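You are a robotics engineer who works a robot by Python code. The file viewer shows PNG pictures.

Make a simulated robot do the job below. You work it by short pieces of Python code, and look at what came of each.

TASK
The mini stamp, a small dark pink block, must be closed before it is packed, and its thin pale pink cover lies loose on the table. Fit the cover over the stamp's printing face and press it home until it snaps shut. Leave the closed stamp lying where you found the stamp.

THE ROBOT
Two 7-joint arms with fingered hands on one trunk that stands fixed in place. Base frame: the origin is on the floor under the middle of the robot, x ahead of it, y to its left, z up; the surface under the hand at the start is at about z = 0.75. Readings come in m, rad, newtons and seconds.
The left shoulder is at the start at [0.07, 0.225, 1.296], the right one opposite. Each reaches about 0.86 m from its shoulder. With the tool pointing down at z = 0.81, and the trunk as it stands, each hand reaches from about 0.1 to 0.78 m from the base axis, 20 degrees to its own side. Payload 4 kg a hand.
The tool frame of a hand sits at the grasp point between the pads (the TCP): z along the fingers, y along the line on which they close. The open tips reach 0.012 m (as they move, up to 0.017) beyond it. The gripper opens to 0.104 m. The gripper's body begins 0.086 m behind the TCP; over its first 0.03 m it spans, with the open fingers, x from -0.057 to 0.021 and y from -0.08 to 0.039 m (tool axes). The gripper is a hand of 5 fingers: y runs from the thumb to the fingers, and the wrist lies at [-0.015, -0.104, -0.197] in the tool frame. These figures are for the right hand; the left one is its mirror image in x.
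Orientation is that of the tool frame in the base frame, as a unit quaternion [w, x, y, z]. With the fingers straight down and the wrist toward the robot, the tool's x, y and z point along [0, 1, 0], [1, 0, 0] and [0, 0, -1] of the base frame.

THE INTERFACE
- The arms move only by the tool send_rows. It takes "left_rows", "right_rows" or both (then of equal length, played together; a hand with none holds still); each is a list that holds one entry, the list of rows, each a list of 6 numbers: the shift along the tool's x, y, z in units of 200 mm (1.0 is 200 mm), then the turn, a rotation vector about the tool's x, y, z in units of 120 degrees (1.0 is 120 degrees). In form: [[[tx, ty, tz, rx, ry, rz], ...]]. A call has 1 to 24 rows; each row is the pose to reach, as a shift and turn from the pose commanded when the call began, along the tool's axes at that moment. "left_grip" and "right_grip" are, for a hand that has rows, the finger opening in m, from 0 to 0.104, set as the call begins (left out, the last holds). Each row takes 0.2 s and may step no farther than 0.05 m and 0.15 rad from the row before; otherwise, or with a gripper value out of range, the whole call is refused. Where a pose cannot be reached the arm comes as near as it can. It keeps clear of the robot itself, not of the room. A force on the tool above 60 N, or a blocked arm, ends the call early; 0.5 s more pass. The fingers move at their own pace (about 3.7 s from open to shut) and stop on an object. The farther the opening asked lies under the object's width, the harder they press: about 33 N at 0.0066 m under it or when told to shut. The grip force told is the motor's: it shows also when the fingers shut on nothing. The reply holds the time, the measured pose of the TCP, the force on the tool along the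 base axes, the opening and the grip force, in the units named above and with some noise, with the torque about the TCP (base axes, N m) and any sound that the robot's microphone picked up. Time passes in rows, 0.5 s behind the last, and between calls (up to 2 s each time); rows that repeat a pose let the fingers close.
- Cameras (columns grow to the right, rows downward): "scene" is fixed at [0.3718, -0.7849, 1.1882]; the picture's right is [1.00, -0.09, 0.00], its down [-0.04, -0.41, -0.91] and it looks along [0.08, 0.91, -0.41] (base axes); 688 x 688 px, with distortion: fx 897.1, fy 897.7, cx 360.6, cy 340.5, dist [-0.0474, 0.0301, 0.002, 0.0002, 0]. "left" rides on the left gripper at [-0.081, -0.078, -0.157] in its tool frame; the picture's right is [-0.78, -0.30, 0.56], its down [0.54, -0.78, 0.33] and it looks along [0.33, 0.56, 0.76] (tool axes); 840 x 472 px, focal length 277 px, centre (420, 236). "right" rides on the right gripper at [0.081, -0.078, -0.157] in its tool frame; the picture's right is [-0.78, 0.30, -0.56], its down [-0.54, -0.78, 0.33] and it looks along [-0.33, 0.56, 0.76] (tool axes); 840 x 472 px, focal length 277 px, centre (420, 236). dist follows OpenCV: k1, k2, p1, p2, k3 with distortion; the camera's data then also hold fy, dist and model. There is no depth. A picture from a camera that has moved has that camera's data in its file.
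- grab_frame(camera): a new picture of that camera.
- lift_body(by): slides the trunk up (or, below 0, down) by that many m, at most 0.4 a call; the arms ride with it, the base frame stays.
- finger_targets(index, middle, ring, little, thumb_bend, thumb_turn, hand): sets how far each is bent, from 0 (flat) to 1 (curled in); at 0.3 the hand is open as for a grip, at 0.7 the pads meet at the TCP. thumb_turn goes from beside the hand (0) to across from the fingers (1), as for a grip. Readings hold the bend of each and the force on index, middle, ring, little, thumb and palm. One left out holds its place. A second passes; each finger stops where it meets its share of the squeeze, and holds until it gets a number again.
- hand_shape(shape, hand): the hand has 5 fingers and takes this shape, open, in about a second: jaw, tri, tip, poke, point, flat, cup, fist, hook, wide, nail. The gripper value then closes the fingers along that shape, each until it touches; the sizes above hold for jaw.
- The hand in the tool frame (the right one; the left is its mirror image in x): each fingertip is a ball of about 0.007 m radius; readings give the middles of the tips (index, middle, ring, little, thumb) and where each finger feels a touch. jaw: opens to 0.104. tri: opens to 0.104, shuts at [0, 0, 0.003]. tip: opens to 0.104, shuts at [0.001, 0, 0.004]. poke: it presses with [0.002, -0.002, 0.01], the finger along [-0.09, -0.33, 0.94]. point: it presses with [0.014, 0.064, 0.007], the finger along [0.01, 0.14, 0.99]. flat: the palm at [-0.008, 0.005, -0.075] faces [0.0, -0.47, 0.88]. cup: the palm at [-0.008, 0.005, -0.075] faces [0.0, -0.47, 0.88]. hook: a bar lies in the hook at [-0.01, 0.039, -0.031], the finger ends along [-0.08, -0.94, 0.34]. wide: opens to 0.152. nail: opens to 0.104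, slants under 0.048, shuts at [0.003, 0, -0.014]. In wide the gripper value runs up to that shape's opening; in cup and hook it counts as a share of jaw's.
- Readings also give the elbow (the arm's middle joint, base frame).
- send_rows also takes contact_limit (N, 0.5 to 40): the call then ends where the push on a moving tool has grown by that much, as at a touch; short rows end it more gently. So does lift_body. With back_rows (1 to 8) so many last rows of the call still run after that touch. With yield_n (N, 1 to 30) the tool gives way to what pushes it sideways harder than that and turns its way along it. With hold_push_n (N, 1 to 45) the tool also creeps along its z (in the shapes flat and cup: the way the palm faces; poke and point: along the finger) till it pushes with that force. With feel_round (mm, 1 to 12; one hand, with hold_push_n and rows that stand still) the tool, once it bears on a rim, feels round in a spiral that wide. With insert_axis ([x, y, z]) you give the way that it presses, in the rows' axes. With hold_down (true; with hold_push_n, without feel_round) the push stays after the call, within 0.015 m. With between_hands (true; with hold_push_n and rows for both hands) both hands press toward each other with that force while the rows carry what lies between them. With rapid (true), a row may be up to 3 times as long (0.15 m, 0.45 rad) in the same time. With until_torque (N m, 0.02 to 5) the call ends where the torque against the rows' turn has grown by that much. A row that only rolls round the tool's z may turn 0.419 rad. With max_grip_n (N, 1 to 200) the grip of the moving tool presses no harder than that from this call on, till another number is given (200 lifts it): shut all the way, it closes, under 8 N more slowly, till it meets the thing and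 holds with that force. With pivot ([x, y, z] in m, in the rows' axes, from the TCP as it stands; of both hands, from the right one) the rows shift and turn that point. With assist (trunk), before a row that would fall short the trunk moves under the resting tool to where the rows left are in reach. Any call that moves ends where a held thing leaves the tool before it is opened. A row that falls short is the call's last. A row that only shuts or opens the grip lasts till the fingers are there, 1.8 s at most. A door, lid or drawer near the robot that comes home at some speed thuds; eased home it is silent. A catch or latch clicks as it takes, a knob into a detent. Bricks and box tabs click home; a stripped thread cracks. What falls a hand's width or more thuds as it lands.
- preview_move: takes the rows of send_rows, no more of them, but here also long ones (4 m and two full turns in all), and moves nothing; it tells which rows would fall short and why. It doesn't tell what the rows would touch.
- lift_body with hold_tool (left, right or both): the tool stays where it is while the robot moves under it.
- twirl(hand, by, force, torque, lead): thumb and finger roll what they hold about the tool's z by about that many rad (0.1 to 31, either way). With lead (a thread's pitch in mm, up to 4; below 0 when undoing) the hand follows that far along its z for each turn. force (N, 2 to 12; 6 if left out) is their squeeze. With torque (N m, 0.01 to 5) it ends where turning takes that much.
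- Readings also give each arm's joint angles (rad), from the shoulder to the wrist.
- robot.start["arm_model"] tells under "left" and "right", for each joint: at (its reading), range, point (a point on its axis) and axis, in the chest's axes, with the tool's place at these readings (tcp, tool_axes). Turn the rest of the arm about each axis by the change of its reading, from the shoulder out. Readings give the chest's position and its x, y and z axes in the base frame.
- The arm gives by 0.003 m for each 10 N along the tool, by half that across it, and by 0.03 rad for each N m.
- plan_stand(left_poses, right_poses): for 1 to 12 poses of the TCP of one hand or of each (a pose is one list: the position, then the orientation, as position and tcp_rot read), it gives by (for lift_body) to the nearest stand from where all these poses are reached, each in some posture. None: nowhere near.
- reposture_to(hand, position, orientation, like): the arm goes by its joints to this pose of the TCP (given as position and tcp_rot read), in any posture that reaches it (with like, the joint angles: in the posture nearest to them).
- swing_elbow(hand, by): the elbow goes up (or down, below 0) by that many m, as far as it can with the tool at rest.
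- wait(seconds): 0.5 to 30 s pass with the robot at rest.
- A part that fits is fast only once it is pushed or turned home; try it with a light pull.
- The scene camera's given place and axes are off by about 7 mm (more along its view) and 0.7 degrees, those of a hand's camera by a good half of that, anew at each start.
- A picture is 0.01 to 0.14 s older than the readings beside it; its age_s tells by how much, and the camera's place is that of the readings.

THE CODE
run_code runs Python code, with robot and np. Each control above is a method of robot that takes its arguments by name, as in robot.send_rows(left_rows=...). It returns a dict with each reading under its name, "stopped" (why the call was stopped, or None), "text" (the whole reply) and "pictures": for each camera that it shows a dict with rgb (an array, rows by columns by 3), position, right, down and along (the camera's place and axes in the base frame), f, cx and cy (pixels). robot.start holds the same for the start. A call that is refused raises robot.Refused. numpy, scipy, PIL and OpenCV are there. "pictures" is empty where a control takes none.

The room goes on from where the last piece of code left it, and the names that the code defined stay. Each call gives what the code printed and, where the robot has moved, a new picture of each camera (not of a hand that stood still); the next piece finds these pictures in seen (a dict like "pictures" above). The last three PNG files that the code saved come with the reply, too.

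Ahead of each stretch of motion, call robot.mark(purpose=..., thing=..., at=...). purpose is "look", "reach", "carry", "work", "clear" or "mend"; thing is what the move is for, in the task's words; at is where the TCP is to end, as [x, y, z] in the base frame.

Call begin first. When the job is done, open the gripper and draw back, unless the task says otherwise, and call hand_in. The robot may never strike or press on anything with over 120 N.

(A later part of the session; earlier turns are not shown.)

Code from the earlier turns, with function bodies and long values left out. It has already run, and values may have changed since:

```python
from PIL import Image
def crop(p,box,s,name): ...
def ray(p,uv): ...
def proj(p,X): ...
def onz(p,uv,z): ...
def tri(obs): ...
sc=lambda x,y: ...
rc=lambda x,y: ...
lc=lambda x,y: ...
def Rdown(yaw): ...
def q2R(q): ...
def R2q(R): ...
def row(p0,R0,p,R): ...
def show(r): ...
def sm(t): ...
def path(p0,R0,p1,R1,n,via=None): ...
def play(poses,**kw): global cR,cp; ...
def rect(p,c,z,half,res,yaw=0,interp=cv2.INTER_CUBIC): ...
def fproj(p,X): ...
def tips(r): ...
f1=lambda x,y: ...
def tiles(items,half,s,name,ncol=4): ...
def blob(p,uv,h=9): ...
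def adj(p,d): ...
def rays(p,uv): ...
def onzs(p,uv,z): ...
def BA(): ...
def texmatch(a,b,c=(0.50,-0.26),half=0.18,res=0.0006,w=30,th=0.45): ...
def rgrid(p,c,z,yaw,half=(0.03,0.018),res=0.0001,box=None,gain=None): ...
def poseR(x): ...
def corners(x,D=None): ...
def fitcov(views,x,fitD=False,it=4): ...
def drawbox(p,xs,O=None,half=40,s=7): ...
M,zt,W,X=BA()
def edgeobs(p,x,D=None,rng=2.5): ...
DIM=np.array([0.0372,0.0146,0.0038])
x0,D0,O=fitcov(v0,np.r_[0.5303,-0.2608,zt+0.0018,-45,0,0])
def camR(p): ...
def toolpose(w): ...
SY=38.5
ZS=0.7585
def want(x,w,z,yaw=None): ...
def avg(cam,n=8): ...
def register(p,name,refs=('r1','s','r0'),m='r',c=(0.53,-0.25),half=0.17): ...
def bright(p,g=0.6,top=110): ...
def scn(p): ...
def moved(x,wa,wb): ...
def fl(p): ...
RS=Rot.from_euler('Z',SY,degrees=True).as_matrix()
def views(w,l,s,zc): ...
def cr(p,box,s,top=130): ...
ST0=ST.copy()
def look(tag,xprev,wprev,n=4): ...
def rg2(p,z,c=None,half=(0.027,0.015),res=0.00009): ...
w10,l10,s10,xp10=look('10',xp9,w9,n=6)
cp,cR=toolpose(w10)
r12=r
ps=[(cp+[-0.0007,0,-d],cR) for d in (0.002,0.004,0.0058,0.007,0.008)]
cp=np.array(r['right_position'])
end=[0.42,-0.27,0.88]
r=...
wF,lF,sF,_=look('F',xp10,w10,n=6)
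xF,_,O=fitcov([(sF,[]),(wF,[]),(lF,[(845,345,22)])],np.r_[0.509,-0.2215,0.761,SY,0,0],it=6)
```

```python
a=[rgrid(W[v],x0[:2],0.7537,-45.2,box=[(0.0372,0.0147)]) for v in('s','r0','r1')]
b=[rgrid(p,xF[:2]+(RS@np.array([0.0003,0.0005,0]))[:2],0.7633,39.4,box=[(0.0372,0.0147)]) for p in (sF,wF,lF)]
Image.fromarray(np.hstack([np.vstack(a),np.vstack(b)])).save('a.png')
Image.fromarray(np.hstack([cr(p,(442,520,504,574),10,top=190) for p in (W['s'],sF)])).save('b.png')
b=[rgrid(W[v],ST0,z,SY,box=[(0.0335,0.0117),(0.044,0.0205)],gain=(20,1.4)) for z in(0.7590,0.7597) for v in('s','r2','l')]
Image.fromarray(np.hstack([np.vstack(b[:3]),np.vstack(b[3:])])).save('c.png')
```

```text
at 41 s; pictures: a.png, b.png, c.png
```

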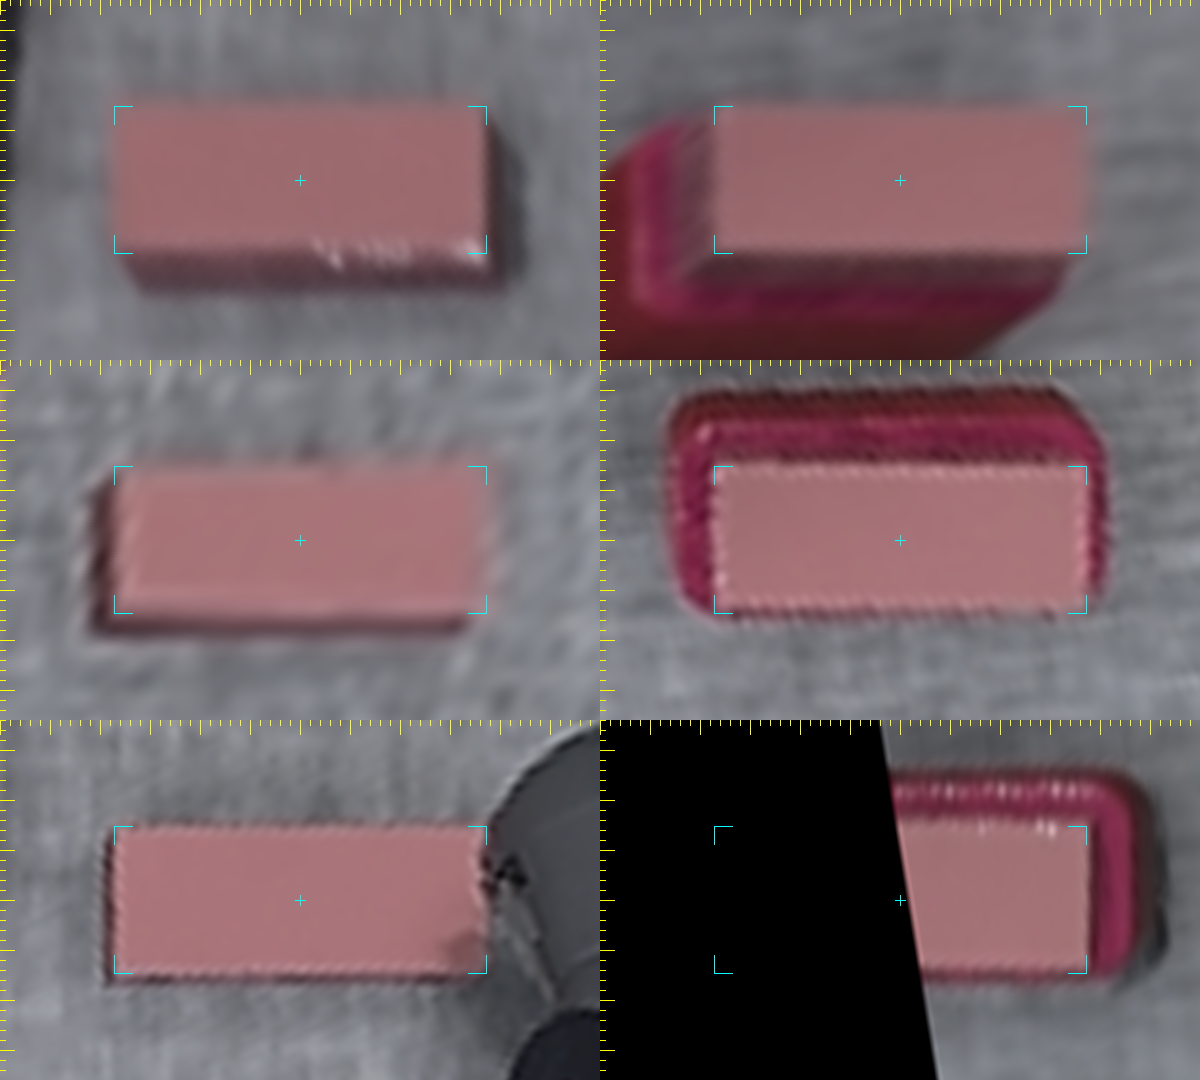

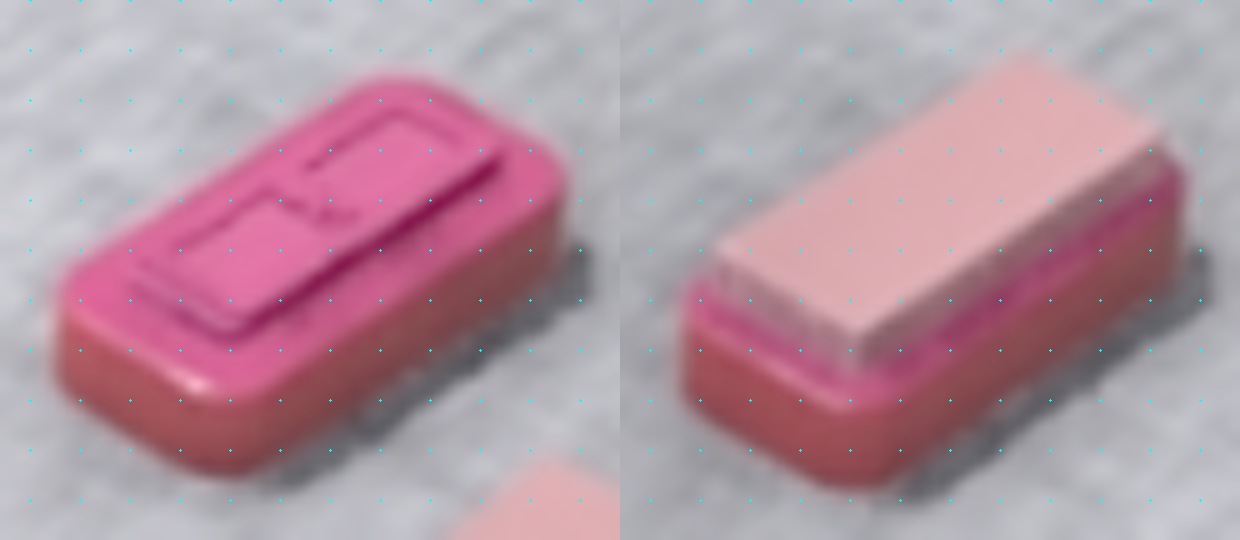

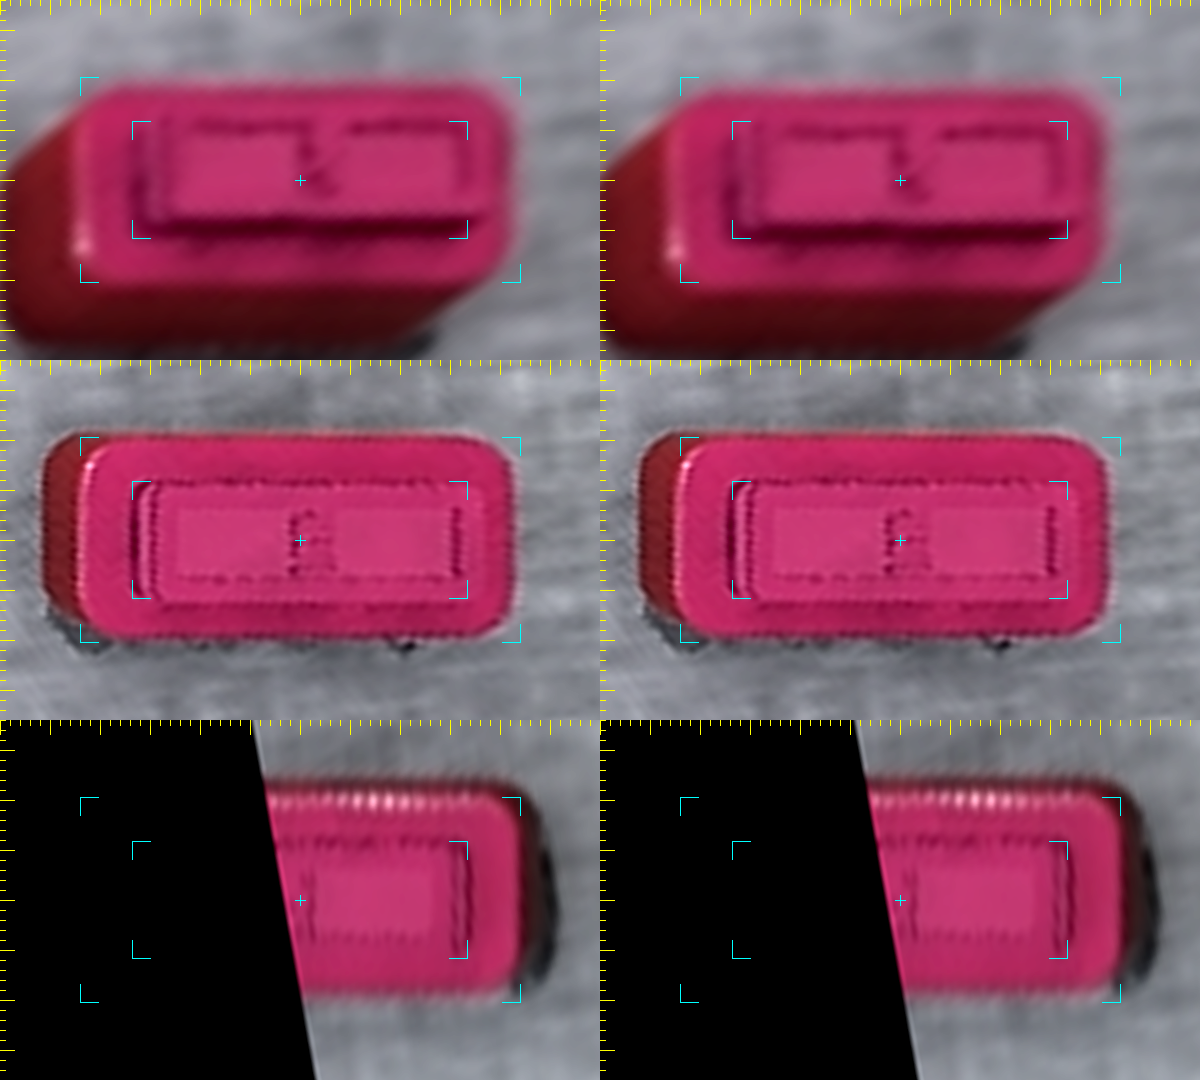

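Request:
hand_in()

```text
Handed in.
```

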